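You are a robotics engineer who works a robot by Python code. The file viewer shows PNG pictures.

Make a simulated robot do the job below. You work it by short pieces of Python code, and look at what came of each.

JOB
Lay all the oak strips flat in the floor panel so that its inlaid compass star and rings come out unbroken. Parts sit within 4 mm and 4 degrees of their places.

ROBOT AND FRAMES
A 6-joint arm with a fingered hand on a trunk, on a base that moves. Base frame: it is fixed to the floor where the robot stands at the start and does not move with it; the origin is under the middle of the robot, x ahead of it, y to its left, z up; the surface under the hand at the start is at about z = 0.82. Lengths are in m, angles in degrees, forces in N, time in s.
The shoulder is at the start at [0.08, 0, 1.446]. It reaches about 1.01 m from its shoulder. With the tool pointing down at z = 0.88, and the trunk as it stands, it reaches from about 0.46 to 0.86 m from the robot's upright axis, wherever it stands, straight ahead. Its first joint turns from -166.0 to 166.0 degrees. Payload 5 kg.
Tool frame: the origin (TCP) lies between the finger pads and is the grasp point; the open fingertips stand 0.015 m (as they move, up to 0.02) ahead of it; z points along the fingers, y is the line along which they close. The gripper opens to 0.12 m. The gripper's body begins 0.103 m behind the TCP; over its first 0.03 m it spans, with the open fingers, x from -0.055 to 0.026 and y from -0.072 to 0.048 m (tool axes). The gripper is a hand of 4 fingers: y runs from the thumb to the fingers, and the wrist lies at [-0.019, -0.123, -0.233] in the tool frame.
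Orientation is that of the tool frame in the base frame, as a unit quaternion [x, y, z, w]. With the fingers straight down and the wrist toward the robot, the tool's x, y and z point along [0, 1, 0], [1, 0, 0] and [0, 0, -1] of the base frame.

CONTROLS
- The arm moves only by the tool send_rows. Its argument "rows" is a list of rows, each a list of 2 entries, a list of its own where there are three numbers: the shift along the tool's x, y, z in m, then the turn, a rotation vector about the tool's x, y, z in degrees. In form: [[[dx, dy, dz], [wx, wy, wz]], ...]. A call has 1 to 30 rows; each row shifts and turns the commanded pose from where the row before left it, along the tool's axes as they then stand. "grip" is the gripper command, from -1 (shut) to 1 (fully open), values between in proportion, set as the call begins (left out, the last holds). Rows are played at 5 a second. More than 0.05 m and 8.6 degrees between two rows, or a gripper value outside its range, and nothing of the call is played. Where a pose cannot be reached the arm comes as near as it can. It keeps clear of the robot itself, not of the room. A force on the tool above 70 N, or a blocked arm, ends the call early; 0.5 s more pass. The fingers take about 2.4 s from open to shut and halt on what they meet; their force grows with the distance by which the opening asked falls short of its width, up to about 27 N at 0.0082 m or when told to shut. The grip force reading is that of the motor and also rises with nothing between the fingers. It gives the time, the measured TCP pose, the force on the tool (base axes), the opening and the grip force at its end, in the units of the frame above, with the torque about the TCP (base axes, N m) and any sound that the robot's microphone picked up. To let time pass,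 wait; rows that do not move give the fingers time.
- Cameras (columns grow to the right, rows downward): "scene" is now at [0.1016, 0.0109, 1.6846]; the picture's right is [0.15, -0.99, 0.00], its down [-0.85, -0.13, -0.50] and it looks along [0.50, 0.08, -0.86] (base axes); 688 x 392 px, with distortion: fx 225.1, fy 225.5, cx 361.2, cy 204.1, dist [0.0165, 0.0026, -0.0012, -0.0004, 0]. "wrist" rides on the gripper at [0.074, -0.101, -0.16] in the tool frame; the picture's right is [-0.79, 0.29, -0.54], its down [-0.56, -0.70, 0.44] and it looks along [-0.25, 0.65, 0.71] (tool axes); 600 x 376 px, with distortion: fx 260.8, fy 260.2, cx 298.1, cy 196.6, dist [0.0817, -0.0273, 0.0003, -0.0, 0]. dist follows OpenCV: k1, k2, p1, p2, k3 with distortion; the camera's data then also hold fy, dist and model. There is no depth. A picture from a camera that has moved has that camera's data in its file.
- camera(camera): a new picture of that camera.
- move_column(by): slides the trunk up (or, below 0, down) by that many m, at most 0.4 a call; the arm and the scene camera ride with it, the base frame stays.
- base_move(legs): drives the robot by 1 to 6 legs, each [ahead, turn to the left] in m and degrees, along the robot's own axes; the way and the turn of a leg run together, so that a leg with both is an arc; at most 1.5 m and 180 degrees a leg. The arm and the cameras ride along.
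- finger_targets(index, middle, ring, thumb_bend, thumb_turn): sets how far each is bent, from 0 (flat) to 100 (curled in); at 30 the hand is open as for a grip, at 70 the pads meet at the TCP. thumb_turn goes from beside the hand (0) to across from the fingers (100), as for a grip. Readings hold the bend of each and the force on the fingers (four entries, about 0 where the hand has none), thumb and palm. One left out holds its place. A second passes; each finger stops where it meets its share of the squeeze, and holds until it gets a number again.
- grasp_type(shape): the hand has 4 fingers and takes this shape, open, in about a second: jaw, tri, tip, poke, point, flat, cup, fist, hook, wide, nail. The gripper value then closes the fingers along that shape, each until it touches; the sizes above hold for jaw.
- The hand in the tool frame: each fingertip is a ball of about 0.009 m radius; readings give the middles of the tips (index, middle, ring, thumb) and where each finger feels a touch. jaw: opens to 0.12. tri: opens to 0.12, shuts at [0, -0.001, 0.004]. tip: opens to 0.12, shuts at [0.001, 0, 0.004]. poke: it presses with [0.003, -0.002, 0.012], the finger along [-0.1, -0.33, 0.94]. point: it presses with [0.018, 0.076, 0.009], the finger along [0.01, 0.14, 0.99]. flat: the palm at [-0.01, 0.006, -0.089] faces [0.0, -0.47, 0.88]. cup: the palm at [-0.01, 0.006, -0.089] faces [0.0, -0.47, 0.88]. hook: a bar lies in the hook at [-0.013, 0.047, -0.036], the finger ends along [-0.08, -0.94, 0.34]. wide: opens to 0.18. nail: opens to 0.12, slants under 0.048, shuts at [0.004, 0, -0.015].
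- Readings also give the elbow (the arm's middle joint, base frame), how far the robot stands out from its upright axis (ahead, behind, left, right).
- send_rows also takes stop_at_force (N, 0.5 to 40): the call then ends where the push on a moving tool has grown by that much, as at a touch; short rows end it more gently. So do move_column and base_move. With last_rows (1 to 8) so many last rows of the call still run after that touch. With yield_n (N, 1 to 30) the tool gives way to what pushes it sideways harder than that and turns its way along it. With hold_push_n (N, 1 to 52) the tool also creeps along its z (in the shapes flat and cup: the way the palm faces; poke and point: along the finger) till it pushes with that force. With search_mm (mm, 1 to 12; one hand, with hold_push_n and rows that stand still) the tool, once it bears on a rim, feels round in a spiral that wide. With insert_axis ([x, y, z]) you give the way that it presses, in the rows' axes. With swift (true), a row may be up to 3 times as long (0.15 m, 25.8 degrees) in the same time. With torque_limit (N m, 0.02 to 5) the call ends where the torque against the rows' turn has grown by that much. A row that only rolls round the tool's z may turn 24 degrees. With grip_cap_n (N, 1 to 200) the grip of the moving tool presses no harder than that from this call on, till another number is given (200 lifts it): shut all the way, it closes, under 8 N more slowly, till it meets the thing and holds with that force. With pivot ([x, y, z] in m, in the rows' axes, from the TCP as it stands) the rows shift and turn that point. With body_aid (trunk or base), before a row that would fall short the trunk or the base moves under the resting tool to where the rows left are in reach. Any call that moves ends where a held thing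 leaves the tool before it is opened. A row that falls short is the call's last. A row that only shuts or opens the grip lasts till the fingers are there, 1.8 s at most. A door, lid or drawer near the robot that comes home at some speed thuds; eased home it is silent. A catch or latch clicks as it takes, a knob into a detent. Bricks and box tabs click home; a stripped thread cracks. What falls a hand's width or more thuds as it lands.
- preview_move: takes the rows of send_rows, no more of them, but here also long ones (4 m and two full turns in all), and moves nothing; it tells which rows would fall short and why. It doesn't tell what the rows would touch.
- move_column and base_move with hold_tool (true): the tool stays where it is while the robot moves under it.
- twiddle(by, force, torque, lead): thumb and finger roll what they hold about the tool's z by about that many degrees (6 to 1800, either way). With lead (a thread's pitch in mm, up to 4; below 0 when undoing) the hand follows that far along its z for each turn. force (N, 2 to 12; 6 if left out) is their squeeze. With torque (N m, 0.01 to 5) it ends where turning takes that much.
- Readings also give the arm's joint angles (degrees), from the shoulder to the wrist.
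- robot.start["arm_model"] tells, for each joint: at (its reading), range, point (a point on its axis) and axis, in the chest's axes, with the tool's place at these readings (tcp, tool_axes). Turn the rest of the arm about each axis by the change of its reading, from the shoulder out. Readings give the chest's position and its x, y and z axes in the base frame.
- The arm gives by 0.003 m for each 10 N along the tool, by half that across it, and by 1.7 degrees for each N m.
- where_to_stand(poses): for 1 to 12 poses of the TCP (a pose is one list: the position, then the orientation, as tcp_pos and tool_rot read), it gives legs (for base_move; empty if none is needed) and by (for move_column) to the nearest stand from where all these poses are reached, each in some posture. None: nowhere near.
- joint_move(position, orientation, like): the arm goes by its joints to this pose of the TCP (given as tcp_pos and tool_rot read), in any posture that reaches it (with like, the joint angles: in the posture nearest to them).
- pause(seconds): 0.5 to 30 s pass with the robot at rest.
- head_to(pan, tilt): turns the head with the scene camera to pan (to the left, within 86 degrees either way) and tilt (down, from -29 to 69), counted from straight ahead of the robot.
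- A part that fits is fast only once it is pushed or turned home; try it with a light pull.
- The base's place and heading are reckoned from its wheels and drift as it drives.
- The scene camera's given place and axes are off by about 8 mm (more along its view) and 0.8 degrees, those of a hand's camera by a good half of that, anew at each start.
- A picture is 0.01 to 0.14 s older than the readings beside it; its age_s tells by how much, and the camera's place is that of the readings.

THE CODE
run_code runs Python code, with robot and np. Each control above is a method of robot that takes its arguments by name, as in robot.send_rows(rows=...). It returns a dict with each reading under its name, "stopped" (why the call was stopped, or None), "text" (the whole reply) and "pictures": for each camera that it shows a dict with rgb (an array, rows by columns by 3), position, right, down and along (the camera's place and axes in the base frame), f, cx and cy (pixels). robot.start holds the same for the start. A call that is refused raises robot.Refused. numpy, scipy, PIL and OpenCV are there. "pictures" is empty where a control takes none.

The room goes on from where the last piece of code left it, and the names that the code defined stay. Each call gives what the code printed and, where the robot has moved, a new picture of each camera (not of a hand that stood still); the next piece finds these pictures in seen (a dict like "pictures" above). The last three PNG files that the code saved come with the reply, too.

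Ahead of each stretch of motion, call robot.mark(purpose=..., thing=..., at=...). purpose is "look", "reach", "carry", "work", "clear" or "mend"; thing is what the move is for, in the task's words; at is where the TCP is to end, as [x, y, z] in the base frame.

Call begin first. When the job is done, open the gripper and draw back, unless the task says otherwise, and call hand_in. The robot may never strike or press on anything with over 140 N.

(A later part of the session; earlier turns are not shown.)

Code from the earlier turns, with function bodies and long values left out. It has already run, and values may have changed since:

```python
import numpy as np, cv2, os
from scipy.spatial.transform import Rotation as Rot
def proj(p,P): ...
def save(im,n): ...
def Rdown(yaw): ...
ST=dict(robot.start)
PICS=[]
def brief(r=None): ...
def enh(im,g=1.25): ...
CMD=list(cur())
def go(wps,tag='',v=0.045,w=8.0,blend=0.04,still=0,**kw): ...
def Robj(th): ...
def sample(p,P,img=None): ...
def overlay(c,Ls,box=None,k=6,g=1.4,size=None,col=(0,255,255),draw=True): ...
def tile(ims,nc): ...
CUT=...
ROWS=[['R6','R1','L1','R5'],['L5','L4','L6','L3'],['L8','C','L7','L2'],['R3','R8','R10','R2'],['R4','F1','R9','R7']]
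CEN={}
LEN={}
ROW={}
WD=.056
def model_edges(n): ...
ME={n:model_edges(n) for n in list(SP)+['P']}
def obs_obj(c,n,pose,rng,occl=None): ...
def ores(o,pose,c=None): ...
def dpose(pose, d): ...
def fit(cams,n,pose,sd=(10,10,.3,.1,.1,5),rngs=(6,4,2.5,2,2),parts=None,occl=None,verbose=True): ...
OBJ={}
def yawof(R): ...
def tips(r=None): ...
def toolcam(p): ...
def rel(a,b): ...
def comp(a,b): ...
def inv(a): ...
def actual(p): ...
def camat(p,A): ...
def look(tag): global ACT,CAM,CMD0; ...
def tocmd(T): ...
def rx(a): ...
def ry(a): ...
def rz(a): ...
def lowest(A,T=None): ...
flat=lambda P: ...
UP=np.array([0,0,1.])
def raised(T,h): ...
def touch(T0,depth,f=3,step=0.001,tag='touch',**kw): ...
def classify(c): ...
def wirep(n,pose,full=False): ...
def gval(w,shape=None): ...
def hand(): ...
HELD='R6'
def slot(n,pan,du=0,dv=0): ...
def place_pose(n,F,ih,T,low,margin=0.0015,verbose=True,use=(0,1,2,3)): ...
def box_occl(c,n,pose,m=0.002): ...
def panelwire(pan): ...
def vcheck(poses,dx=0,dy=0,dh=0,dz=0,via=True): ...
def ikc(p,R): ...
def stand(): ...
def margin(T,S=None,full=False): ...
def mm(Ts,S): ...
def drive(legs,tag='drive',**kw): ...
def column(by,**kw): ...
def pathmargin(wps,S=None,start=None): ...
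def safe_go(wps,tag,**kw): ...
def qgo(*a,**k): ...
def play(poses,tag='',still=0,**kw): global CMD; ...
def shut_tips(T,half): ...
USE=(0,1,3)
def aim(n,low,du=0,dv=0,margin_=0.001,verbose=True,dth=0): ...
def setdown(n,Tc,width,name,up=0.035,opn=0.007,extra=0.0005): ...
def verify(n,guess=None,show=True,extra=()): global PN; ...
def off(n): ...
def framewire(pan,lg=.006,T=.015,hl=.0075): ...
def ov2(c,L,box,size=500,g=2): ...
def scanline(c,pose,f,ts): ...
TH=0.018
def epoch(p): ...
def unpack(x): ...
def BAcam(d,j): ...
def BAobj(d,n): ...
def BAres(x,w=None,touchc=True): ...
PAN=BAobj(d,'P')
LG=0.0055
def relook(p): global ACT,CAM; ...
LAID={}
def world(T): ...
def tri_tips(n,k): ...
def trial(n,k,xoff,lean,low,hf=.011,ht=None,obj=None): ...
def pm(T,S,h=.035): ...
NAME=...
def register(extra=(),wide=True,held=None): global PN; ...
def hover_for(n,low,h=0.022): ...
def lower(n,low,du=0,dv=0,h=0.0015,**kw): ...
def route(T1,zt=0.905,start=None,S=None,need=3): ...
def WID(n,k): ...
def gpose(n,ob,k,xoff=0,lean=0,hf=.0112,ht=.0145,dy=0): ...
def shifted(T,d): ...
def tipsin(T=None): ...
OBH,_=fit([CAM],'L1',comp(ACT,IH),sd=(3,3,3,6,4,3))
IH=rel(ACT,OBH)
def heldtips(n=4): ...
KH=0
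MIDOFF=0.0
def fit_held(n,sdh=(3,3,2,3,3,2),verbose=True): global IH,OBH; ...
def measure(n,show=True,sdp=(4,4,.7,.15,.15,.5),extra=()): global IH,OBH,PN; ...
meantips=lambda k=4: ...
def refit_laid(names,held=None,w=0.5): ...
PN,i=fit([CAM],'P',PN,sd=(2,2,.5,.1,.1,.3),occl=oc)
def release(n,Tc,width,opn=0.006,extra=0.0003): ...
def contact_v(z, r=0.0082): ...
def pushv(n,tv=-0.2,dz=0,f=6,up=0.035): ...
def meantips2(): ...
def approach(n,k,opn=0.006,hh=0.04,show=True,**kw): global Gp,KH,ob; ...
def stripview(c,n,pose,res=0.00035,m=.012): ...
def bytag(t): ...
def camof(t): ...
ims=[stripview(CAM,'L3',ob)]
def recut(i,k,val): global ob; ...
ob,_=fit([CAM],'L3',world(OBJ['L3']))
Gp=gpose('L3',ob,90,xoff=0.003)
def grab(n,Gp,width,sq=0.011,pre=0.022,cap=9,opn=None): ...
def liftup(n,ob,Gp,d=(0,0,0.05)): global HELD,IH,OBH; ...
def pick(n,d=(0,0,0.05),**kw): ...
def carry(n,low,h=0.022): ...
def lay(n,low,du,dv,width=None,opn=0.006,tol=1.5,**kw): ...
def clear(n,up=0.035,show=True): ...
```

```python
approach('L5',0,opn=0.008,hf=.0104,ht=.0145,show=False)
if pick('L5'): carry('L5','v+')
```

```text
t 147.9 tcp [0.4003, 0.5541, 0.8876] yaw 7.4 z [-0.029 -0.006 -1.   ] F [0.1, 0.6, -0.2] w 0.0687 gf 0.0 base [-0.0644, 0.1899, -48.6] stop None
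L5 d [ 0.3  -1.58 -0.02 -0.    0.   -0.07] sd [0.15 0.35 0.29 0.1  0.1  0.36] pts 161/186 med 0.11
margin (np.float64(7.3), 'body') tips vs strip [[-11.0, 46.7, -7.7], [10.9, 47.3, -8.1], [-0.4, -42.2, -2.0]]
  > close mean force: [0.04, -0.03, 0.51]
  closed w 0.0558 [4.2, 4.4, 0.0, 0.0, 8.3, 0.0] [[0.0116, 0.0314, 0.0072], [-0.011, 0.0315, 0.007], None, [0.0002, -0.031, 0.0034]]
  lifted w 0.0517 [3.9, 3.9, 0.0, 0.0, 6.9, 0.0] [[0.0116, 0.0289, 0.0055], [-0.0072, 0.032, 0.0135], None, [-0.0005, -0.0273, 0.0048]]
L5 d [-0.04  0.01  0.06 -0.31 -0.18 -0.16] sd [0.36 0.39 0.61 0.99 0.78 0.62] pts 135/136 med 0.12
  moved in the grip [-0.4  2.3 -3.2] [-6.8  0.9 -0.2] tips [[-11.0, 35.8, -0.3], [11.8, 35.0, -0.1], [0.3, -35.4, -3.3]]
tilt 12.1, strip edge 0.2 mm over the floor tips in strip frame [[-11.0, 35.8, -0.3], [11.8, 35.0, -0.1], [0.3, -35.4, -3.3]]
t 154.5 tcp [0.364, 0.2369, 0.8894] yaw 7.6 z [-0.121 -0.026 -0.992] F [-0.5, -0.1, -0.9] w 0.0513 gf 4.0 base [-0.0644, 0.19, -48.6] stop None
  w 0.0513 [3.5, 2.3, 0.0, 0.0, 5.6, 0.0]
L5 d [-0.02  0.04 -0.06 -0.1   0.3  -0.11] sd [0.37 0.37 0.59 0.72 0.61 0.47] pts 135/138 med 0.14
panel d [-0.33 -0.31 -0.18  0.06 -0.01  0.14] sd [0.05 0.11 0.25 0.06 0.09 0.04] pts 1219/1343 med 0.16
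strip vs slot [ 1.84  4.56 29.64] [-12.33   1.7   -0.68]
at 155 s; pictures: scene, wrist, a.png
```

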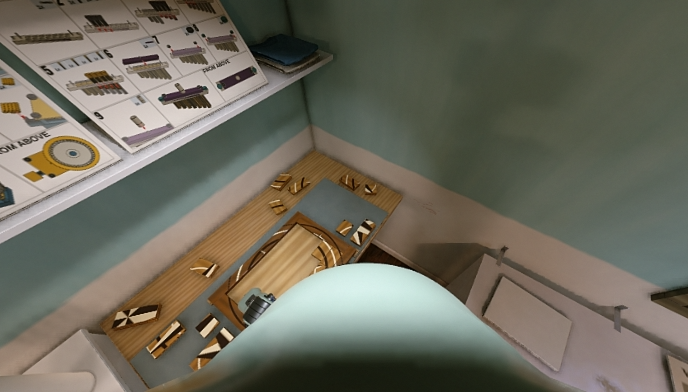

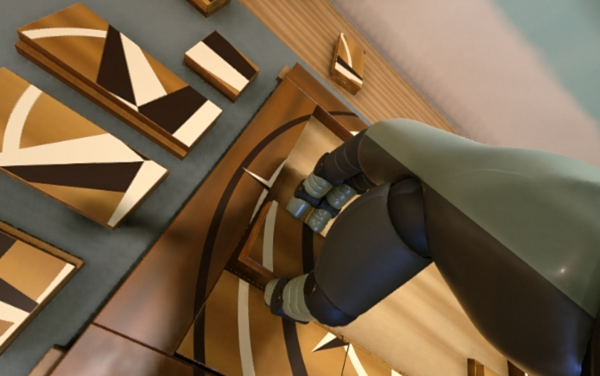

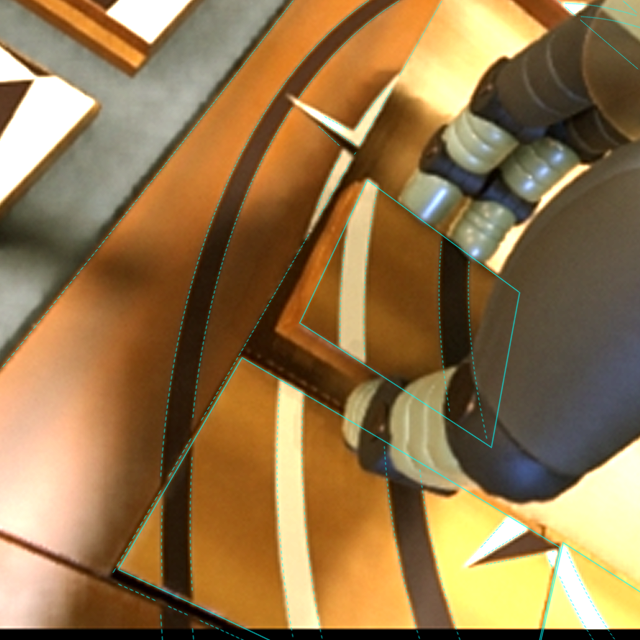

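```python
if lay('L5','v+',0.1,0.9,width=0.056):
    print(np.round((lowest(ACT)-PN[0])@PN[1]*1e3,1)[[0,1,3]])
```

```text
tilt 11.9, strip edge 0.2 mm over the floor tips in strip frame [[-11.6, 35.7, 0.3], [11.2, 35.0, 1.2], [0.5, -35.4, -3.0]]
  to go (u,v,w) [ -1.74   0.77 -22.91] [ 0.43 -1.61  0.85]
  > lower2 stopped in row 3: the force on the tool changed by as much as was asked; the commanded pose now lies on the row's line, as far along as the tool got
t 156.7 tcp [0.3654, 0.239, 0.8698] yaw 7.9 z [-0.118 -0.059 -0.991] F [0.0, -0.1, 0.2] w 0.0515 gf 5.5 base [-0.0644, 0.1899, -48.6] stop stopped in row 3: the force on the tool changed by as much as was asked; the commanded pose now lies on the row's line, as far along as the tool got
L5 d [ 0.03 -0.03  0.03  0.09 -0.37  0.04] sd [0.32 0.37 0.55 0.64 0.57 0.44] pts 125/143 med 0.12
panel d [-0.59  0.21 -0.49  0.03  0.    0.04] sd [0.05 0.11 0.25 0.06 0.09 0.04] pts 1104/1207 med 0.19
strip vs slot [-0.62  5.92  9.87] [-11.6   -1.75  -0.14]
tilt 11.7, strip edge 0.2 mm over the floor tips in strip frame [[-11.4, 35.7, 0.2], [11.9, 35.4, 0.6], [0.6, -35.5, -2.8]]
  to go (u,v,w) [ 0.72 -0.67 -3.25] [-0.1   1.76 -0.04]
CHECK [ 0.791  -0.6693 -3.2498]
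  w 0.0515 gf 5.5 ff [3.1, 2.4, 0.1, 0.1, 5.9, 0.0] bend [52.0, 53.0, 100.0, 52.0, 100.0] 
  tips [[0.0104, 0.0353, 0.0053], [-0.0124, 0.0356, 0.0042], [-0.0337, -0.0048, -0.076], [0.0002, -0.0361, 0.0027]] 
  touch [[0.0111, 0.0285, 0.0053], [-0.0105, 0.0323, 0.0121], None, [0.0011, -0.0301, 0.0061]] F [0.0, -0.1, 0.2]
at 157 s; pictures: scene, wrist
```

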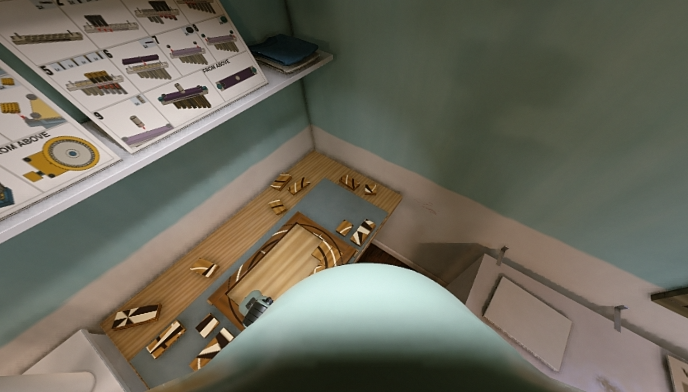

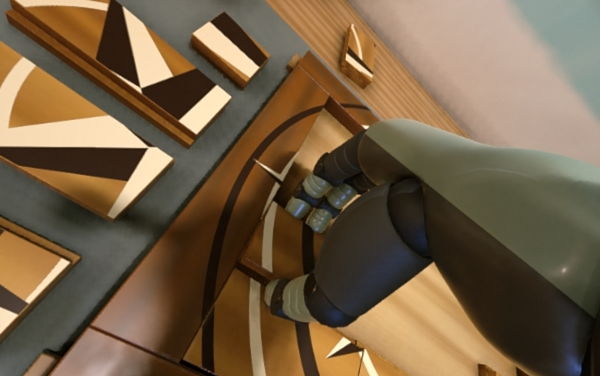

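```python
for t in('liftL5','overL5','nearL5'):
    p=bytag(t);A=actual(p);f,i=fit([camat(p,A)],'L5',comp(A,IH),sd=(2,.5,2,3,3,2),verbose=False);e=rel(IH,rel(A,f))
    print(t,np.round(e[0]*1e3,2),np.round(np.degrees(Rot.from_matrix(e[1]).as_rotvec()),2),np.round(i['sd'],2),i['n'],round(i['med'],2),p['st']['touch'][3])
print(np.round((lowest(ACT)-PN[0])@PN[1]*1e3,1)[[0,1,3]])
L=np.vstack([wirep('L5',OBH,True),wirep('R6',comp(PN,LAID['R6'])),framewire(PN,LG,TH,TH/2)])
save(np.hstack(ov2(CAM,L,(275,250,65),size=700,g=2.5)),'a.png')
```

```text
liftL5 [0.08 0.03 0.3 ] [-0.22  0.06  0.39] [0.37 0.48 0.66 0.98 0.78 0.6 ] 135 0.13 [-0.0005, -0.0273, 0.0048]
overL5 [ 0.21  0.04 -0.15] [-0.61  1.74 -0.06] [0.47 0.48 0.76 1.25 0.97 0.71] 135 0.14 [0.0001, -0.0288, 0.0041]
nearL5 [ 0.04  0.01 -0.04] [-0.08 -0.17 -0.04] [0.35 0.47 0.65 0.9  0.73 0.57] 125 0.11 [0.0011, -0.0301, 0.0061]
[[-176.7  -16.     2.4]
 [-154.   -15.3    4.4]
 [-166.1  -86.4   14.3]]
at 157 s; pictures: a.png
```

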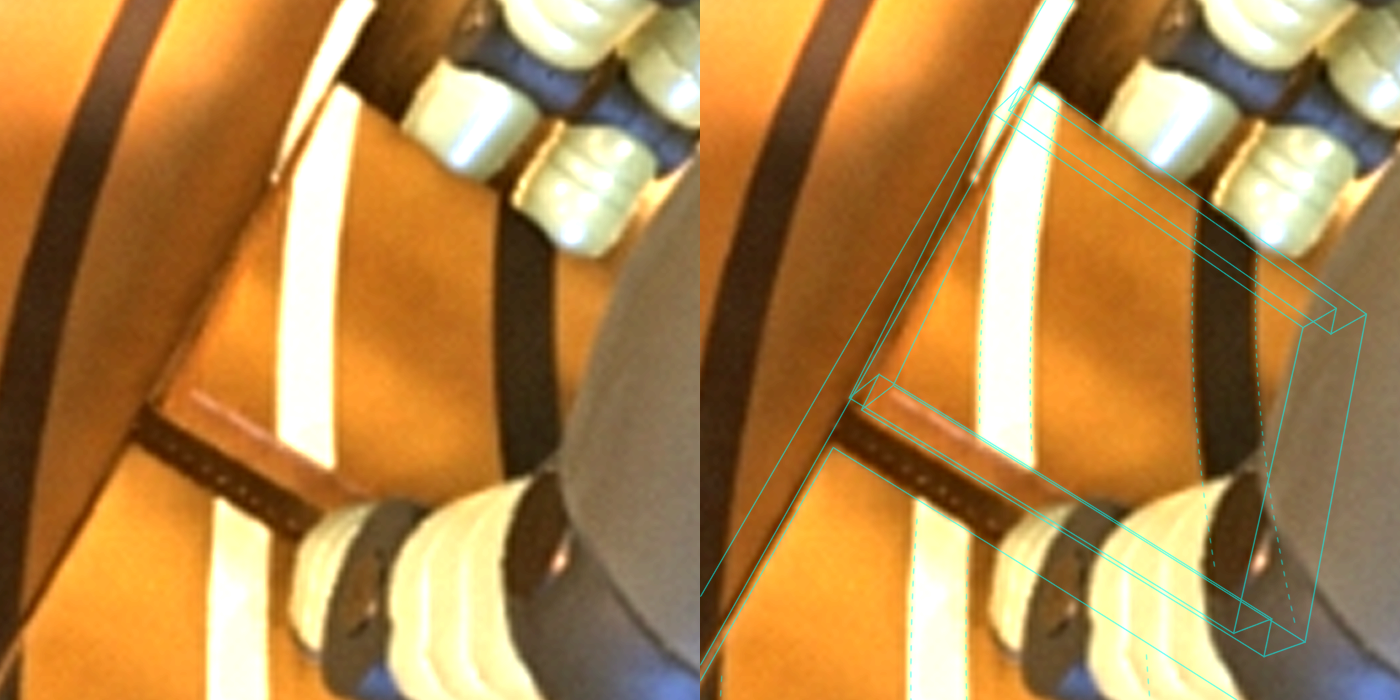

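```python
HP=[]
def fit_held(n,sdh=(3,3,2,3,3,2),verbose=True):
    """joint fit over all pictures of this hold, in the tool frame"""
    global IH,OBH,HP
    p=PICS[-1] if PICS[-1]['cam']=='wrist' else PICS[-2]
    HP=[q for q in HP if q['held']==n];p['held']=n
    if not any(q is p for q in HP): HP.append(p)
    T=heldtips(6);axk=0 if KH%180 else 1;mid=(T[3]+T[[i for i in USE if i<3]].mean(0))/2
    cams=[toolcam(q) for q in HP];P=IH;P0=IH
    for it in range(2):
        e=((mid-P[0])@P[1])[axk]-MIDOFF
        d=P[0]-cams[0]['position'];d/=np.linalg.norm(d);P=(P[0]+d*e/(d@P[1][:,axk]),P[1])
        sd=np.array(sdh,float);sd[axk]=0.3
        P,info=fit(cams,n,P,sd=sd,verbose=False,rngs=(5,3,2) if it==0 else (2.5,2))
    IH=P;OBH=comp(ACT,P);e=rel(P0,P)
    last=[o for o in info['O'] if o['c'] is cams[-1]]
    if verbose: print(n,'in hand d',np.round(e[0]*1e3,2),np.round(np.degrees(Rot.from_matrix(e[1]).as_rotvec()),2),'sd',np.round(info['sd'],2),'n',info['n'],'med %.2f'%info['med'],'last %.2f'%(np.median(np.abs(ores(last[0],P))) if last else -1))
HP=[bytag('liftL5'),bytag('overL5')]
for q in HP:q['held']='L5'
measure('L5',show=False);Tc=aim('L5','v+',0.2,0.9)
play([raised(Tc,.002)],'level')
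release('L5',Tc,0.056);verify('L5');print(np.round((lowest(ACT)-PN[0])@PN[1]*1e3,1)[[0,1,3]])
```

```text
L5 in hand d [ 0.23  0.06 -0.15] [-0.28  0.49  0.24] sd [0.23 0.28 0.41 0.54 0.44 0.35] n 380 med 0.23 last 0.22
panel d [-0.    0.   -0.5   0.03  0.    0.  ] sd [0.05 0.11 0.25 0.06 0.09 0.04] pts 1106/1207 med 0.19
strip vs slot [-0.38  5.95  9.72] [-11.89  -1.24   0.05]
tilt 11.7, strip edge 0.2 mm over the floor tips in strip frame [[-11.5, 35.7, 0.4], [11.8, 35.3, 1.1], [0.3, -35.5, -2.8]]
  to go (u,v,w) [ 0.58 -0.7  -3.1 ] [ 0.19  1.23 -0.18]
  > set stopped in row 2: the force on the tool changed by as much as was asked; the commanded pose now lies on the row's line, as far along as the tool got
  > open mean force: [0.12, 0.27, 0.33]
  w 0.0622 [0.0, 0.0, 0.0, 0.0, 0.0, 0.0] None
panel d [ 0.69  0.06  0.2  -0.03  0.08  0.01] sd [0.05 0.11 0.25 0.06 0.09 0.04] pts 1102/1240 med 0.17
L5 d [-0.27  3.16  2.09 -1.    0.74  1.08] sd [0.74 1.13 2.02 1.23 1.2  0.51] pts 164/170 med 0.11
L5 offset from its place: u 0.46 v 4.31 mm, 1.31 deg med 0.14
[[-178.2  -11.6    2. ]
 [-154.8  -11.4    2.1]
 [-165.2  -92.4   13.3]]
at 160 s; pictures: scene, wrist, a.png
```

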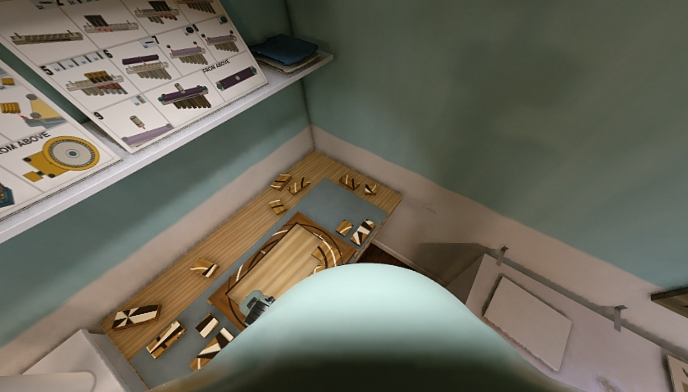

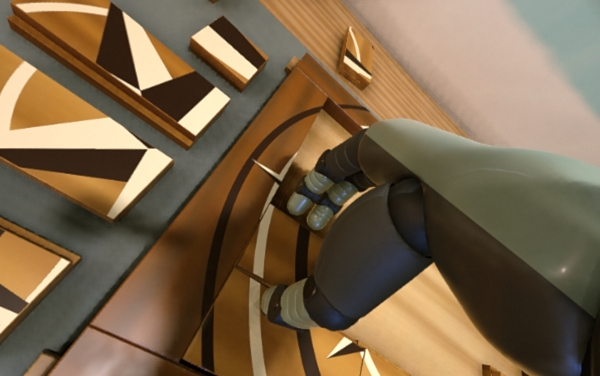

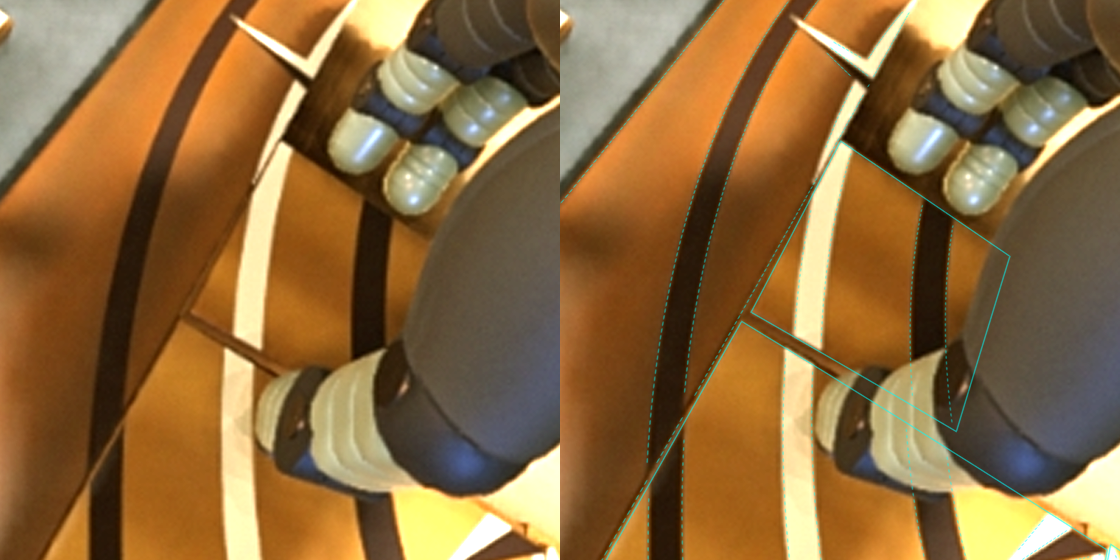

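```python
def contact_v(z,r=0.0068):
    a=r if z<=0 else np.sqrt(max(r*r-0.7*z*z,0));dz=z+0.0095
    b=LG+(r if dz<=0 else r*np.sqrt(1-(dz/0.0095)**2) if dz<0.0095 else -1)
    return max(a,b)
def pushv(n,tv=-0.5,zt=0.0005,f=6,up=0.035):
    P=(lowest(ACT)-PN[0])@PN[1];Tt=P[:2].mean(0);dz=float(np.clip(zt-Tt[2],min(0,0.0112-P[3,2]),0.003))
    goal=CEN[n][1]+WD/2+tv*1e-3+contact_v(Tt[2]+dz)
    d=goal-Tt[1];print('push %.1f mm, dz %.1f'%(d*1e3,dz*1e3));c0=(CMD[0].copy(),CMD[1]);vv=PN[1][:,1]
    robot.mark(purpose='work',thing=NAME[n],at=list(c0[0]+vv*d))
    k=max(2,int(np.ceil(abs(d)/0.0035)))
    r=play([shifted(c0,vv*d*s+UP*dz*min(1,s*2)) for s in np.arange(1,k+1)/k],'push',stop_at_force=f);print('  ',ST['finger forces'],ST['wrist_force'],ST.get('touch'))
    look('pushed'+n);verify(n,show=False);P=(lowest(ACT)-PN[0])@PN[1];print('  tips behind the far face',np.round((P[:2,1]-CEN[n][1]-WD/2)*1e3-off(n)[1],1),np.round(P[:,2]*1e3,1))
def back_off(n,up=0.035,show=True):
    vv=PN[1][:,1];robot.mark(purpose='clear',thing=NAME[n],at=list(CMD[0]+UP*up))
    go([shifted(CMD,vv*0.003+UP*0.004),shifted(CMD,vv*0.003+UP*up)],'up',v=0.025,blend=0.003);look('laid'+n);verify(n,show=show)
pushv('L5',-0.5)
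if off('L5')[1]<0.7: back_off('L5');refit_laid(['R6'])
```

```text
push -11.2 mm, dz -1.6
   [0.5, 0.7, 0.0, 0.1, 2.9, 0.0] [1.6, 0.8, 3.8] [[0.0129, 0.0331, 0.0053], [-0.0109, 0.0324, 0.0064], None, [0.0051, -0.0469, 0.0151]]
panel d [-0.58 -2.23 -0.43  0.05  0.11 -0.04] sd [0.05 0.13 0.26 0.07 0.09 0.04] pts 913/1325 med 0.34
L5 d [-0.29 -0.85 -0.04  0.21  0.28  0.08] sd [0.79 1.38 2.19 1.57 1.36 0.69] pts 148/165 med 0.12
L5 offset from its place: u -0.31 v -0.80 mm, -0.04 deg med 0.12
  tips behind the far face [9.7 9.5] [ 2.5  1.9 78.8 12.3]
panel d [-1.2   0.72  0.46  0.18 -0.02  0.05] sd [0.06 0.13 0.26 0.07 0.09 0.04] pts 1031/1446 med 0.28
L5 d [-0.34 -0.65  1.35  0.62  1.16  0.37] sd [0.67 0.97 2.1  1.39 1.29 0.53] pts 189/199 med 0.13
L5 offset from its place: u -0.01 v 0.26 mm, -0.11 deg med 0.12
   R6 u 0.05 v 0.65 th 0.10 med 0.15 n 282 [0.1  0.09 0.12]
at 162 s; pictures: scene, wrist, a.png
```

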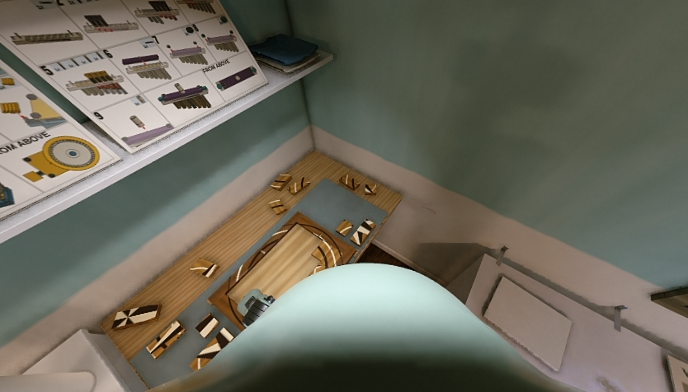

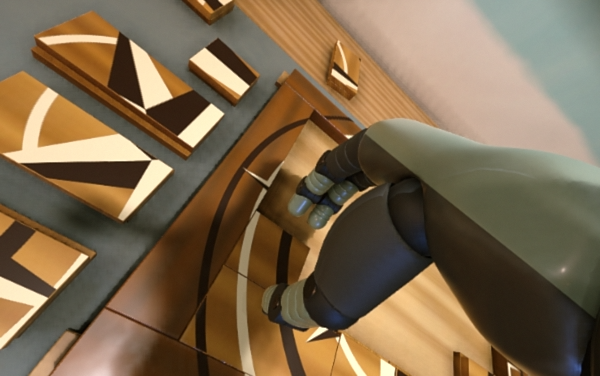

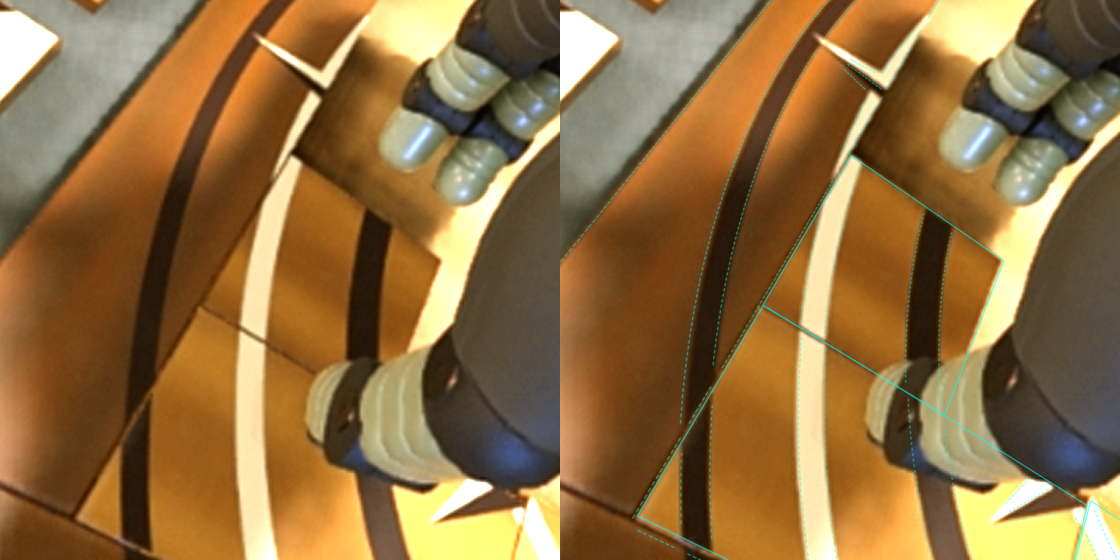

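```python
def wcor(): return comp((np.array([PN[0][0],PN[0][1],PAN[0][2]]),Robj(yawof(PN[1]))),inv(PAN))
def joint(moved=(),held=None,cams=None,verbose=True,sdp=(3,3,.7,.15,.15,.5),rngs=(4,2.5,2,2),sm=(1.5,2,1.2)):
    """panel pose per picture + (u,v,theta) of the laid strips"""
    global PN
    cams=cams or [CAM];p0=world(PAN);names=list(LAID);nc=len(cams)
    oc=box_occl(CAM,held,OBH) if held else None
    sd=np.r_[np.tile(sdp,nc),np.concatenate([sm if m in moved else (.08,.08,.08) for m in names])];x=np.zeros(len(sd))
    def sp(x,m):
        if m=='P': return np.zeros(3),np.eye(3)
        d=x[6*nc+3*names.index(m):][:3];return dpose(LAID[m],[d[0],d[1],0,0,0,d[2]])
    def pp(x,j,m): return comp(dpose(p0,x[6*j:6*j+6]),sp(x,m))
    for rng in rngs:
        O=[(j,o) for j,c in enumerate(cams) for m in ['P']+names for o in [obs_obj(c,m,pp(x,j,m),rng,oc)] if o is not None and len(o['q'])>8]
        w0=np.concatenate([o['w'] for j,o in O]);ix=np.cumsum([0]+[len(o['q']) for j,o in O])
        for it in range(2):
            r=np.concatenate([ores(o,pp(x,j,o['n'])) for j,o in O]);J=np.zeros((len(r),len(x)))
            for a,(j,o) in enumerate(O):
                ks=list(range(6*j,6*j+6))+([] if o['n']=='P' else [6*nc+3*names.index(o['n'])+i for i in range(3)])
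                for k in ks:
                    y=x.copy();y[k]+=1e-3;J[ix[a]:ix[a+1],k]=(ores(o,pp(y,j,o['n']))-r[ix[a]:ix[a+1]])/1e-3
            w=w0/np.sqrt(1+(r/(rng/5))**2)/0.8;Hh=(J*w[:,None]).T@(J*w[:,None])+np.diag(1/sd**2)
            x=x-np.linalg.solve(Hh,J.T@(r*w*w)+x/sd**2)
    S=np.sqrt(np.diag(np.linalg.inv(Hh)));PN=dpose(p0,x[6*(nc-1):6*nc]);new={m:sp(x,m) for m in names};LAID.update(new)
    if verbose:
        print('joint: panel d',np.round(x[6*(nc-1):6*nc],2),'med %.2f'%np.median(np.abs(r)))
        for m in moved:
            rr=[r[ix[a]:ix[a+1]] for a,(j,o) in enumerate(O) if o['n']==m];rr=np.concatenate(rr) if rr else np.array([9.])
            print('   %-3s u %5.2f v %5.2f th %5.2f'%(m,*off(m)),' sd',np.round(S[6*nc+3*names.index(m):][:3],2),'n',len(rr),'med %.2f'%np.median(np.abs(rr)))
def touching(n):
    return [m for m in LAID if m==n or (ROW[m]<=ROW[n] and abs(CEN[m][0]-CEN[n][0])<(LEN[m]+LEN[n])/2+.003+.03*max(0,ROW[n]-ROW[m]-1))]
def verify(n,show=True,moved=None):
    if n not in LAID:
        f,i=fit([CAM],n,slot(n,world(PAN),0,1.5),sd=(3,4,.05,.03,.03,2),verbose=False);LAID[n]=rel(world(PAN),f)
    joint(moved or touching(n))
    f6,i=fit([CAM],n,comp(PN,LAID[n]),sd=(3,3,5,5,5,2),rngs=(3,2),verbose=False)
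    if i: print('   flatness: w %.1f(%.1f) roll %.1f(%.1f) pitch %.1f(%.1f)'%tuple(np.c_[i['d'],i['sd']][2:5].ravel()),'med %.2f n %d/%d'%(i['med'],i['n'],i['tot']))
    if show:
        uv=proj(CAM,comp(PN,LAID[n])[0]);g=min(2.5,150/np.percentile(CAM['rgb'][180:,150:330].mean(-1),80))
        save(overlay(CAM,panelwire(PN)[:1],box=(uv[0]-25,uv[1],100),size=560,g=g,draw=False),'a.png')
def measure(n,show=False):
    fit_held(n,sdh=(2,2,1.5,1.5,1.5,1));joint((),held=n)
    e=rel(slot(n,PN),OBH);print('strip vs slot',np.round(e[0]*1e3,2),np.round(np.degrees(Rot.from_matrix(e[1]).as_rotvec()),2))
    if show:
        L=np.vstack([wirep(n,OBH),panelwire(PN)]+[wirep(m,comp(PN,LAID[m])) for m in LAID if m!=n])
        L=L[(np.abs(proj(CAM,L))<2000).all((1,2))]
        save(overlay(CAM,L,box=(255,255,125),size=640,g=min(2.5,150/np.percentile(CAM['rgb'][180:,150:330].mean(-1),80))),'a.png')
RBS=np.array([.0100,.0100,.0100,.0127])
def place_pose(n,F,ih,T,low,margin=0.001,verbose=True,use=(0,1,3)):
    Ts=((T-ih[0])@ih[1])[list(use)];rb=RBS[list(use)]
    if low in(None,'flat'):
        h=max(0.0002,(0 if low is None else -TH)+(margin if low is None else 0.0003)-(Ts[:,2]-rb).min());S=(F[0]+F[1][:,2]*h,F[1]);a=0
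    else:
        dirv=np.array({'u+':[1,0,0],'u-':[-1,0,0],'v+':[0,1,0]}[low],float)
        piv=dirv*(LEN[n]/2 if low[0]=='u' else WD/2+LG)+[0,0,-TH];axis=np.cross([0,0,1],dirv);hi=Ts@dirv<0
        for a in np.arange(0,20,.1):
            Rr=Rot.from_rotvec(axis*np.radians(a)).as_matrix();z=((Ts-piv)@Rr.T)[:,2]-rb
            h=max(0.0002,0.0005-z[~hi].min())
            if z[hi].min()+h>=TH+margin: break
        S=comp(F,(piv-Rr@piv+[0,0,h],Rr))
    if verbose: print('tilt %.1f, edge %.1f mm up'%(a,h*1e3),'tips',np.round(Ts*1e3,1).tolist())
    return comp(S,inv(ih))
verify('L5',show=False)
g=gpose('L4',world(OBJ['L4']),0,hf=.0172,ht=.0155,dy=-.002);print(margin(g,None,True))
```

```text
joint: panel d [ 0.1   1.46 -0.41 -0.07  0.08 -0.03] med 0.15
   R6  u -0.12 v -0.88 th  0.06  sd [0.15 0.16 0.13] n 300 med 0.16
   L5  u -0.09 v -1.08 th -0.22  sd [0.14 0.34 0.35] n 196 med 0.11
   flatness: w 0.9(2.2) roll 0.5(1.5) pitch 0.8(1.4) med 0.12 n 184/200
(np.float64(14.0), 'body')
at 162 s; pictures: none, as the robot has not moved
```

```python
def across(n,ht=.0150,**kw):
    global MIDOFF
    MIDOFF=-0.0009
    approach(n,0,opn=-0.0008,hf=.0175,ht=ht,dy=-LG/2+0.0004,show=False,**kw)
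across('L4')
if pick('L4',sq=0.012): carry('L4','v+')
```

```text
t 163.6 tcp [0.3292, 0.4069, 0.8926] yaw 7.2 z [ 0.047  0.011 -0.999] F [-0.6, 0.9, -0.1] w 0.062 gf 0.0 base [-0.0644, 0.1899, -48.6] stop None
L4 d [ 1.01  0.62 -0.01  0.    0.    0.17] sd [0.14 0.22 0.29 0.1  0.1  0.29] pts 153/229 med 0.07
margin (np.float64(14.0), 'body') tips vs strip [[-10.5, 41.2, 0.1], [12.1, 40.0, 0.6], [-0.4, -40.7, -2.6]]
  > close mean force: [-0.17, -0.35, 0.41]
  closed w 0.0533 [3.7, 5.0, 0.1, 0.0, 7.7, 0.1] [[0.0115, 0.0297, 0.0054], [-0.0116, 0.0315, 0.0079], None, [-0.0008, -0.0282, 0.0044]]
  lifted w 0.0533 [3.9, 4.3, 0.0, 0.1, 7.5, 0.0] [[0.0107, 0.0289, 0.0052], [-0.0106, 0.0294, 0.0061], None, [0.0002, -0.0283, 0.0049]]
L4 in hand d [-0.38  0.38  1.3 ] [-1.27  1.15  0.1 ] sd [0.19 0.26 0.54 0.56 1.1  0.34] n 173 med 0.09 last 0.09
  moved in the grip [-0.4  0.4  1.3] [-1.3  1.1  0.1] tips [[-11.2, 34.4, -0.1], [11.1, 35.7, 0.6], [0.6, -36.9, -3.6]]
tilt 14.5, edge 0.2 mm up tips [[-11.2, 34.4, -0.1], [11.1, 35.7, 0.6], [0.6, -36.9, -3.6]]
t 169.9 tcp [0.3773, 0.1482, 0.8879] yaw 7.5 z [-0.176 -0.031 -0.984] F [0.5, -0.8, -0.4] w 0.0532 gf 9.0 base [-0.0644, 0.19, -48.6] stop None
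  w 0.0532 [3.9, 4.2, 0.1, 0.0, 7.5, 0.0]
L4 in hand d [0.01 0.02 0.04] [0.05 0.07 0.11] sd [0.16 0.24 0.42 0.4  0.72 0.23] n 336 med 0.08 last 0.07
joint: panel d [ 0.46  0.5   0.99  0.11 -0.18 -0.  ] med 0.19
strip vs slot [-0.38  6.24 28.85] [-14.34   0.94   0.16]
at 170 s; pictures: scene, wrist
```

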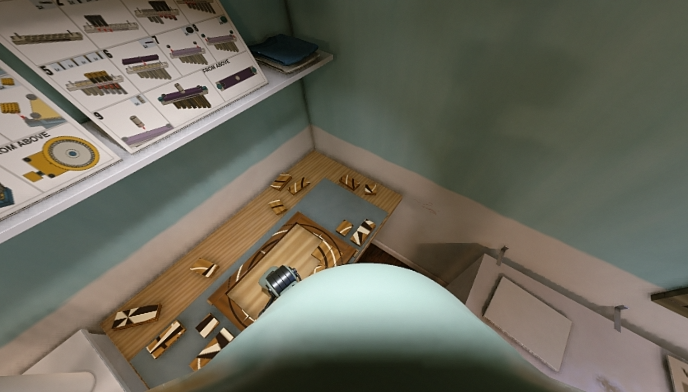

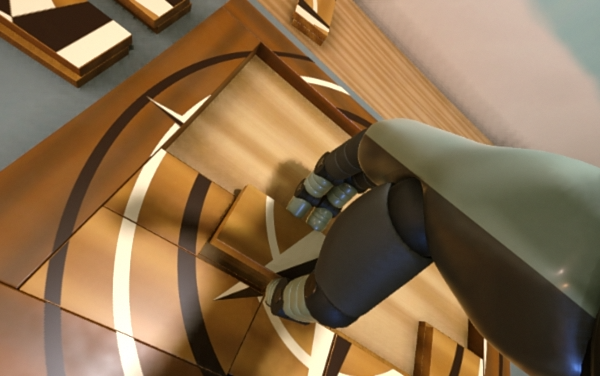

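```python
joint(('R6','L5','R1'),held='L4')
def lay(n,low,du,dv,width=None,opn=0.006,tol=1.5,show=False):
    Tc=lower(n,low,du,dv);err=(Tc[0]-CMD[0])@PN[1]*1e3
    if np.abs(err[:2]).max()>tol or err[2]<-3.2: print('CHECK',err);hand();return False
    release(n,Tc,width or WID(n,KH),opn);verify(n,show=show,moved=[n]);return True
def pushv(n,tv=-0.5,zt=0.0005,f=6):
    P=(lowest(ACT)-PN[0])@PN[1];Tt=P[:2].mean(0);dz=float(np.clip(zt-Tt[2],min(0,0.0135-P[3,2]),0.003))
    goal=CEN[n][1]+WD/2+tv*1e-3+contact_v(Tt[2]+dz)
    d=goal-Tt[1];print('push %.1f mm, dz %.1f'%(d*1e3,dz*1e3));c0=(CMD[0].copy(),CMD[1]);vv=PN[1][:,1]
    robot.mark(purpose='work',thing=NAME[n],at=list(c0[0]+vv*d))
    k=max(2,int(np.ceil(abs(d)/0.0035)))
    r=play([shifted(c0,vv*d*s+UP*dz*min(1,s*2)) for s in np.arange(1,k+1)/k],'push',stop_at_force=f);print('  ',ST['finger forces'],ST['wrist_force'],ST.get('touch'))
    look('pushed'+n);verify(n,show=False);P=(lowest(ACT)-PN[0])@PN[1];print('  tips behind the far face',np.round((P[:2,1]-CEN[n][1]-WD/2)*1e3-off(n)[1],1),np.round(P[:,2]*1e3,1))
if lay('L4','v+',0.1,1.4,width=0.056):
    if abs(off('L4')[0])<1.5 and 0<off('L4')[1]<6:
        pushv('L4',-0.6)
        if off('L4')[1]<0.5: back_off('L4')
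```

```text
joint: panel d [-0.08  0.17  0.96  0.06 -0.21  0.04] med 0.17
   R6  u -0.08 v -0.96 th  0.01  sd [0.11 0.1  0.08] n 434 med 0.15
   L5  u  0.00 v -1.17 th -0.10  sd [0.1  0.23 0.18] n 240 med 0.13
   R1  u -0.65 v  1.50 th -1.22  sd [0.21 0.15 0.31] n 112 med 0.09
tilt 14.5, edge 0.2 mm up tips [[-11.1, 34.4, -0.2], [11.2, 35.7, 0.5], [0.5, -36.9, -3.6]]
  to go (u,v,w) [  0.43   0.87 -20.86] [-0.2  -0.97  0.  ]
t 171.8 tcp [0.3778, 0.1487, 0.8689] yaw 7.2 z [-0.176 -0.055 -0.983] F [0.6, 0.2, -0.8] w 0.0525 gf 9.4 base [-0.0644, 0.1899, -48.6] stop None
L4 in hand d [ 0.08  0.13 -0.18] [-0.15 -0.58 -0.18] sd [0.14 0.22 0.4  0.34 0.65 0.21] n 495 med 0.17 last 0.42
joint: panel d [ 0.02 -0.71 -0.13  0.07 -0.12 -0.01] med 0.18
strip vs slot [-0.88  6.42 10.23] [-14.7  -1.1  -0.1]
tilt 14.5, edge 0.2 mm up tips [[-11.2, 34.5, -0.2], [11.2, 35.3, 0.7], [0.1, -36.6, -3.6]]
  to go (u,v,w) [ 0.98  0.55 -2.22] [ 0.2   1.1  -0.04]
  > open mean force: [0.11, -0.04, 0.93]
  w 0.0624 [0.1, 0.0, 0.0, 0.0, 0.1, 0.1] None
joint: panel d [ 0.19  1.02 -0.31  0.08 -0.13 -0.1 ] med 0.17
   L4  u  1.06 v  1.72 th  0.87  sd [0.1  0.15 0.24] n 198 med 0.11
   flatness: w 0.3(0.9) roll -0.1(0.9) pitch 0.3(1.3) med 0.12 n 198/212
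push -11.1 mm, dz 2.3
   [0.5, 0.7, 0.0, 0.0, 0.0, 0.0] [1.3, 0.8, 0.6] [[0.0116, 0.0366, 0.0111], [-0.0087, 0.0372, 0.0128], None, None]
joint: panel d [ 1.48 -2.38  0.68  0.08 -0.12 -0.03] med 0.18
   R6  u -0.01 v -0.90 th  0.09  sd [0.1  0.1  0.08] n 435 med 0.18
   R1  u -0.42 v  0.02 th -0.22  sd [0.22 0.15 0.49] n 67 med 0.15
   L5  u -0.35 v -1.05 th -0.26  sd [0.09 0.17 0.16] n 272 med 0.14
   L4  u  0.92 v -0.74 th  0.56  sd [0.11 0.15 0.24] n 211 med 0.09
   flatness: w 0.7(0.9) roll -0.2(1.1) pitch -0.1(1.5) med 0.09 n 199/211
  tips behind the far face [8.1 8.6] [ 0.7  0.6 77.8 15.9]
joint: panel d [-0.77  0.61 -0.62  0.11 -0.14 -0.  ] med 0.17
   R6  u  0.01 v -0.89 th  0.11  sd [0.1  0.1  0.08] n 454 med 0.17
   R1  u -0.48 v -0.54 th  0.09  sd [0.22 0.14 0.43] n 92 med 0.13
   L5  u -0.28 v -1.24 th -0.19  sd [0.12 0.29 0.2 ] n 272 med 0.22
   L4  u  1.04 v -1.11 th  0.09  sd [0.12 0.13 0.21] n 257 med 0.09
   flatness: w 0.8(1.1) roll -0.7(1.0) pitch 0.0(1.0) med 0.08 n 248/261
at 176 s; pictures: scene, wrist, a.png
```

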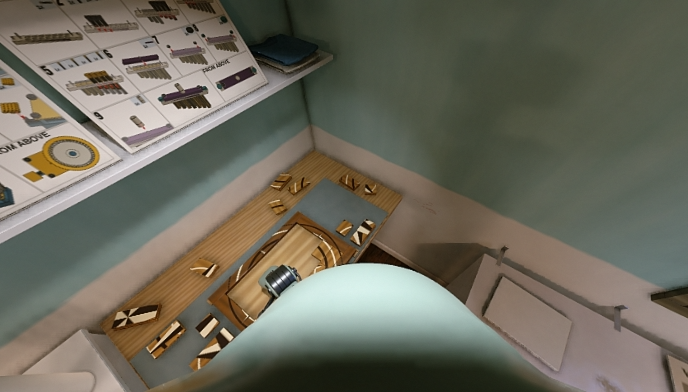

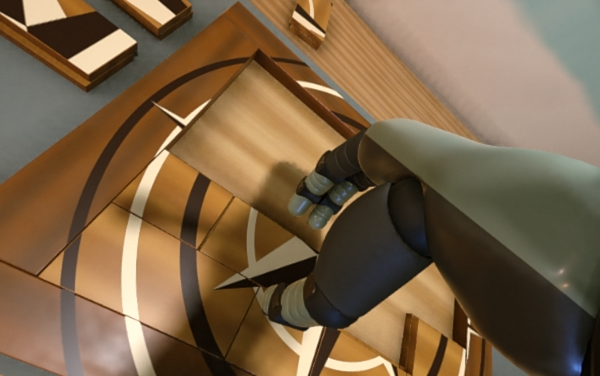

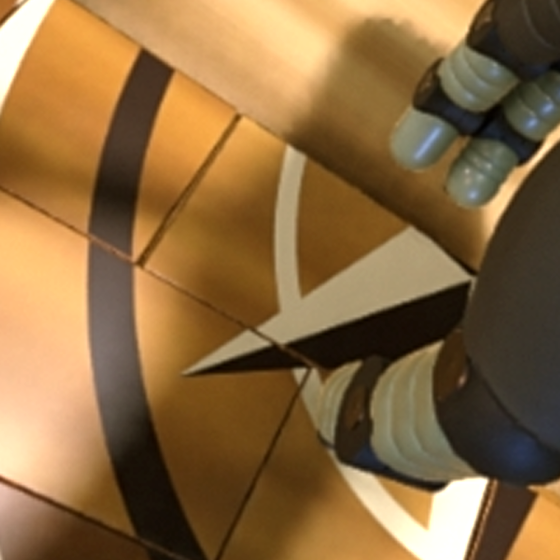

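```python
def tipframe(Rt,tip_target,i):
    """tool pose with orientation Rt so that tip i stands at tip_target (panel coordinates)"""
    return (PN[0]+PN[1]@np.asarray(tip_target)-Rt@tips()[i],Rt)
Rt=PN[1]@Rdown(90)@rx(11);P=(tips()@Rt.T@PN[1]);print((P-P[0])*1e3)
if (P-P[0])[3,2]<0: Rt=PN[1]@Rdown(90)@rx(-11);P=(tips()@Rt.T@PN[1]);print((P-P[0])*1e3)
e4=CEN['L4'][0]+LEN['L4']/2;e3=CEN['L3'][0]-LEN['L3']/2;rs=0.0090
A0=tocmd(tipframe(Rt,[e4+.001+rs+.004,-.053,-.002],0));A1=tocmd(tipframe(Rt,[e4-.0012+rs,-.053,-.002],0))
print([margin(T,None,True) for T in(A0,)])
robot.mark(purpose='work',thing=NAME['L4'],at=list(A1[0]))
go([raised(A0,.022),raised(A0,.008)],'reach',v=.03,blend=.006)
r=play([raised(A0,.003),A0,((A0[0]+A1[0])/2,A1[1]),A1],'push',stop_at_force=4);print(ST['finger forces'],ST.get('touch'))
look('gapL4');joint(('L4','L5'));print(np.round((lowest(ACT)-PN[0])@PN[1]*1e3,1)[[0,1,3]],e4)
```

```text
[[  0.       0.       0.    ]
 [ 23.      -0.18     0.6462]
 [ 43.8    -35.4084  77.7854]
 [ 10.6    -79.6755  16.7098]]
[(np.float64(6.4), 'body')]
[0.8, 0.0, 0.0, 0.1, 0.0, 0.0] [[0.0197, 0.0421, 0.0007], None, None, None]
joint: panel d [ 0.38  0.24  0.48  0.1  -0.12 -0.05] med 0.23
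   L4  u -1.24 v -1.12 th -0.06  sd [0.08 0.09 0.13] n 384 med 0.21
   L5  u -0.29 v -2.00 th  0.25  sd [0.09 0.21 0.15] n 272 med 0.28
[[  -9.2  -52.7   -2.7]
 [  14.9  -53.2   -1.8]
 [   2.2 -132.8   13.8]] -0.016600000000000004
at 179 s; pictures: scene, wrist
```

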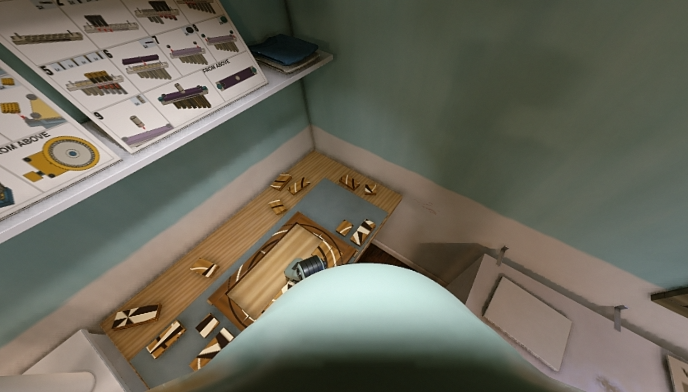

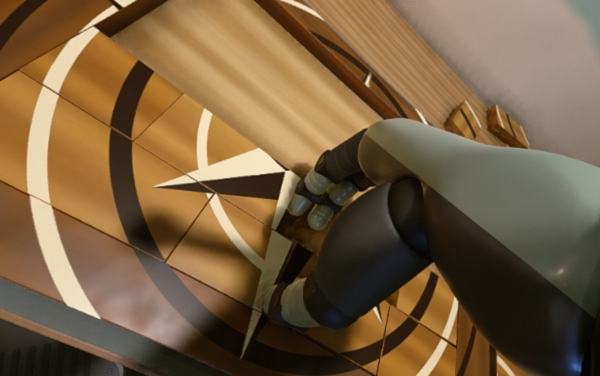

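```python
B1=tocmd(tipframe(ACT[1],[e3+.0007-rs,-.052,-.002],1));B0=shifted(B1,-PN[1][:,0]*0.005)
robot.mark(purpose='work',thing=NAME['L3'],at=list(B1[0]))
safe_go([raised(B0,0.001)],'sweep',v=.035)
r=play([((B0[0]+B1[0])/2,B1[1]),B1],'push',stop_at_force=4);print(ST['finger forces'],ST.get('touch'))
robot.mark(purpose='clear',thing=NAME['L3'],at=list(B1[0]+UP*.04))
go([raised(B0,.004),shifted(B0,UP*.04-PN[1][:,0]*.01)],'up',v=.025,blend=.003);look('gapL3');joint(('L3','L4','R1','L1','R5'))
S=stand()
for ch in(1.556,1.53,1.52,1.51,1.5,1.49):
    g=gpose('L6',world(OBJ['L6']),0,hf=.0175,ht=.015,dy=-LG/2);ih=rel(g,world(OBJ['L6']));p=place_pose('L6',slot('L6',world(PAN)),ih,tri_tips('L6',0),'v+',verbose=False)
    S[3]=ch;print(ch,[margin(T,S,True) for T in(g,raised(g,.025),raised(g,.04),p)],np.round(ikc(rz(-S[2])@(g[0]-[S[0],S[1],S[3]]),rz(-S[2])@g[1])[0]) if margin(g,S)>-4 else '')
```

```text
[0.1, 0.3, 0.0, 0.0, 0.0, 0.0] None
joint: panel d [-1.13  0.56 -0.22  0.01  0.06 -0.02] med 0.19
   L3  u -0.66 v  1.37 th  0.93  sd [1.5 2.  1.2] n 1 med 9.00
   L4  u -1.26 v -1.18 th -0.05  sd [0.09 0.1  0.14] n 401 med 0.25
   R1  u -0.51 v -0.49 th -0.05  sd [0.14 0.1  0.16] n 224 med 0.21
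   L1  u  0.05 v  1.34 th -0.41  sd [0.15 0.11 0.16] n 303 med 0.14
   R5  u  0.33 v  0.65 th -0.56  sd [0.24 0.26 0.33] n 138 med 0.12
1.556 [(np.float64(-15.405552687178577), 'far'), (np.float64(-12.484356092582711), 'far'), (np.float64(-10.782315309747531), 'far'), (np.float64(16.1), 'body')] 
1.53 [(np.float64(-12.369681780222637), 'far'), (np.float64(-9.559216112269858), 'far'), (np.float64(-7.926549288376568), 'far'), (np.float64(15.9), 'body')] 
1.52 [(np.float64(-11.232378440798293), 'far'), (np.float64(-8.466191732192737), 'far'), (np.float64(-6.8612476740550665), 'far'), (np.float64(15.9), 'body')] 
1.51 [(np.float64(-10.112501362079946), 'far'), (np.float64(-7.391551595107377), 'far'), (np.float64(-5.81491848958406), 'far'), (np.float64(16.0), 'body')] 
1.5 [(np.float64(-9.010430168390155), 'far'), (np.float64(-6.335686799940716), 'far'), (np.float64(-4.787958768645768), 'far'), (np.float64(16.1), 'body')] 
1.49 [(np.float64(-7.926549288376568), 'far'), (np.float64(-5.298992490444205), 'far'), (np.float64(3.9), 'pitch'), (np.float64(16.3), 'body')]
at 182 s; pictures: scene, wrist
```

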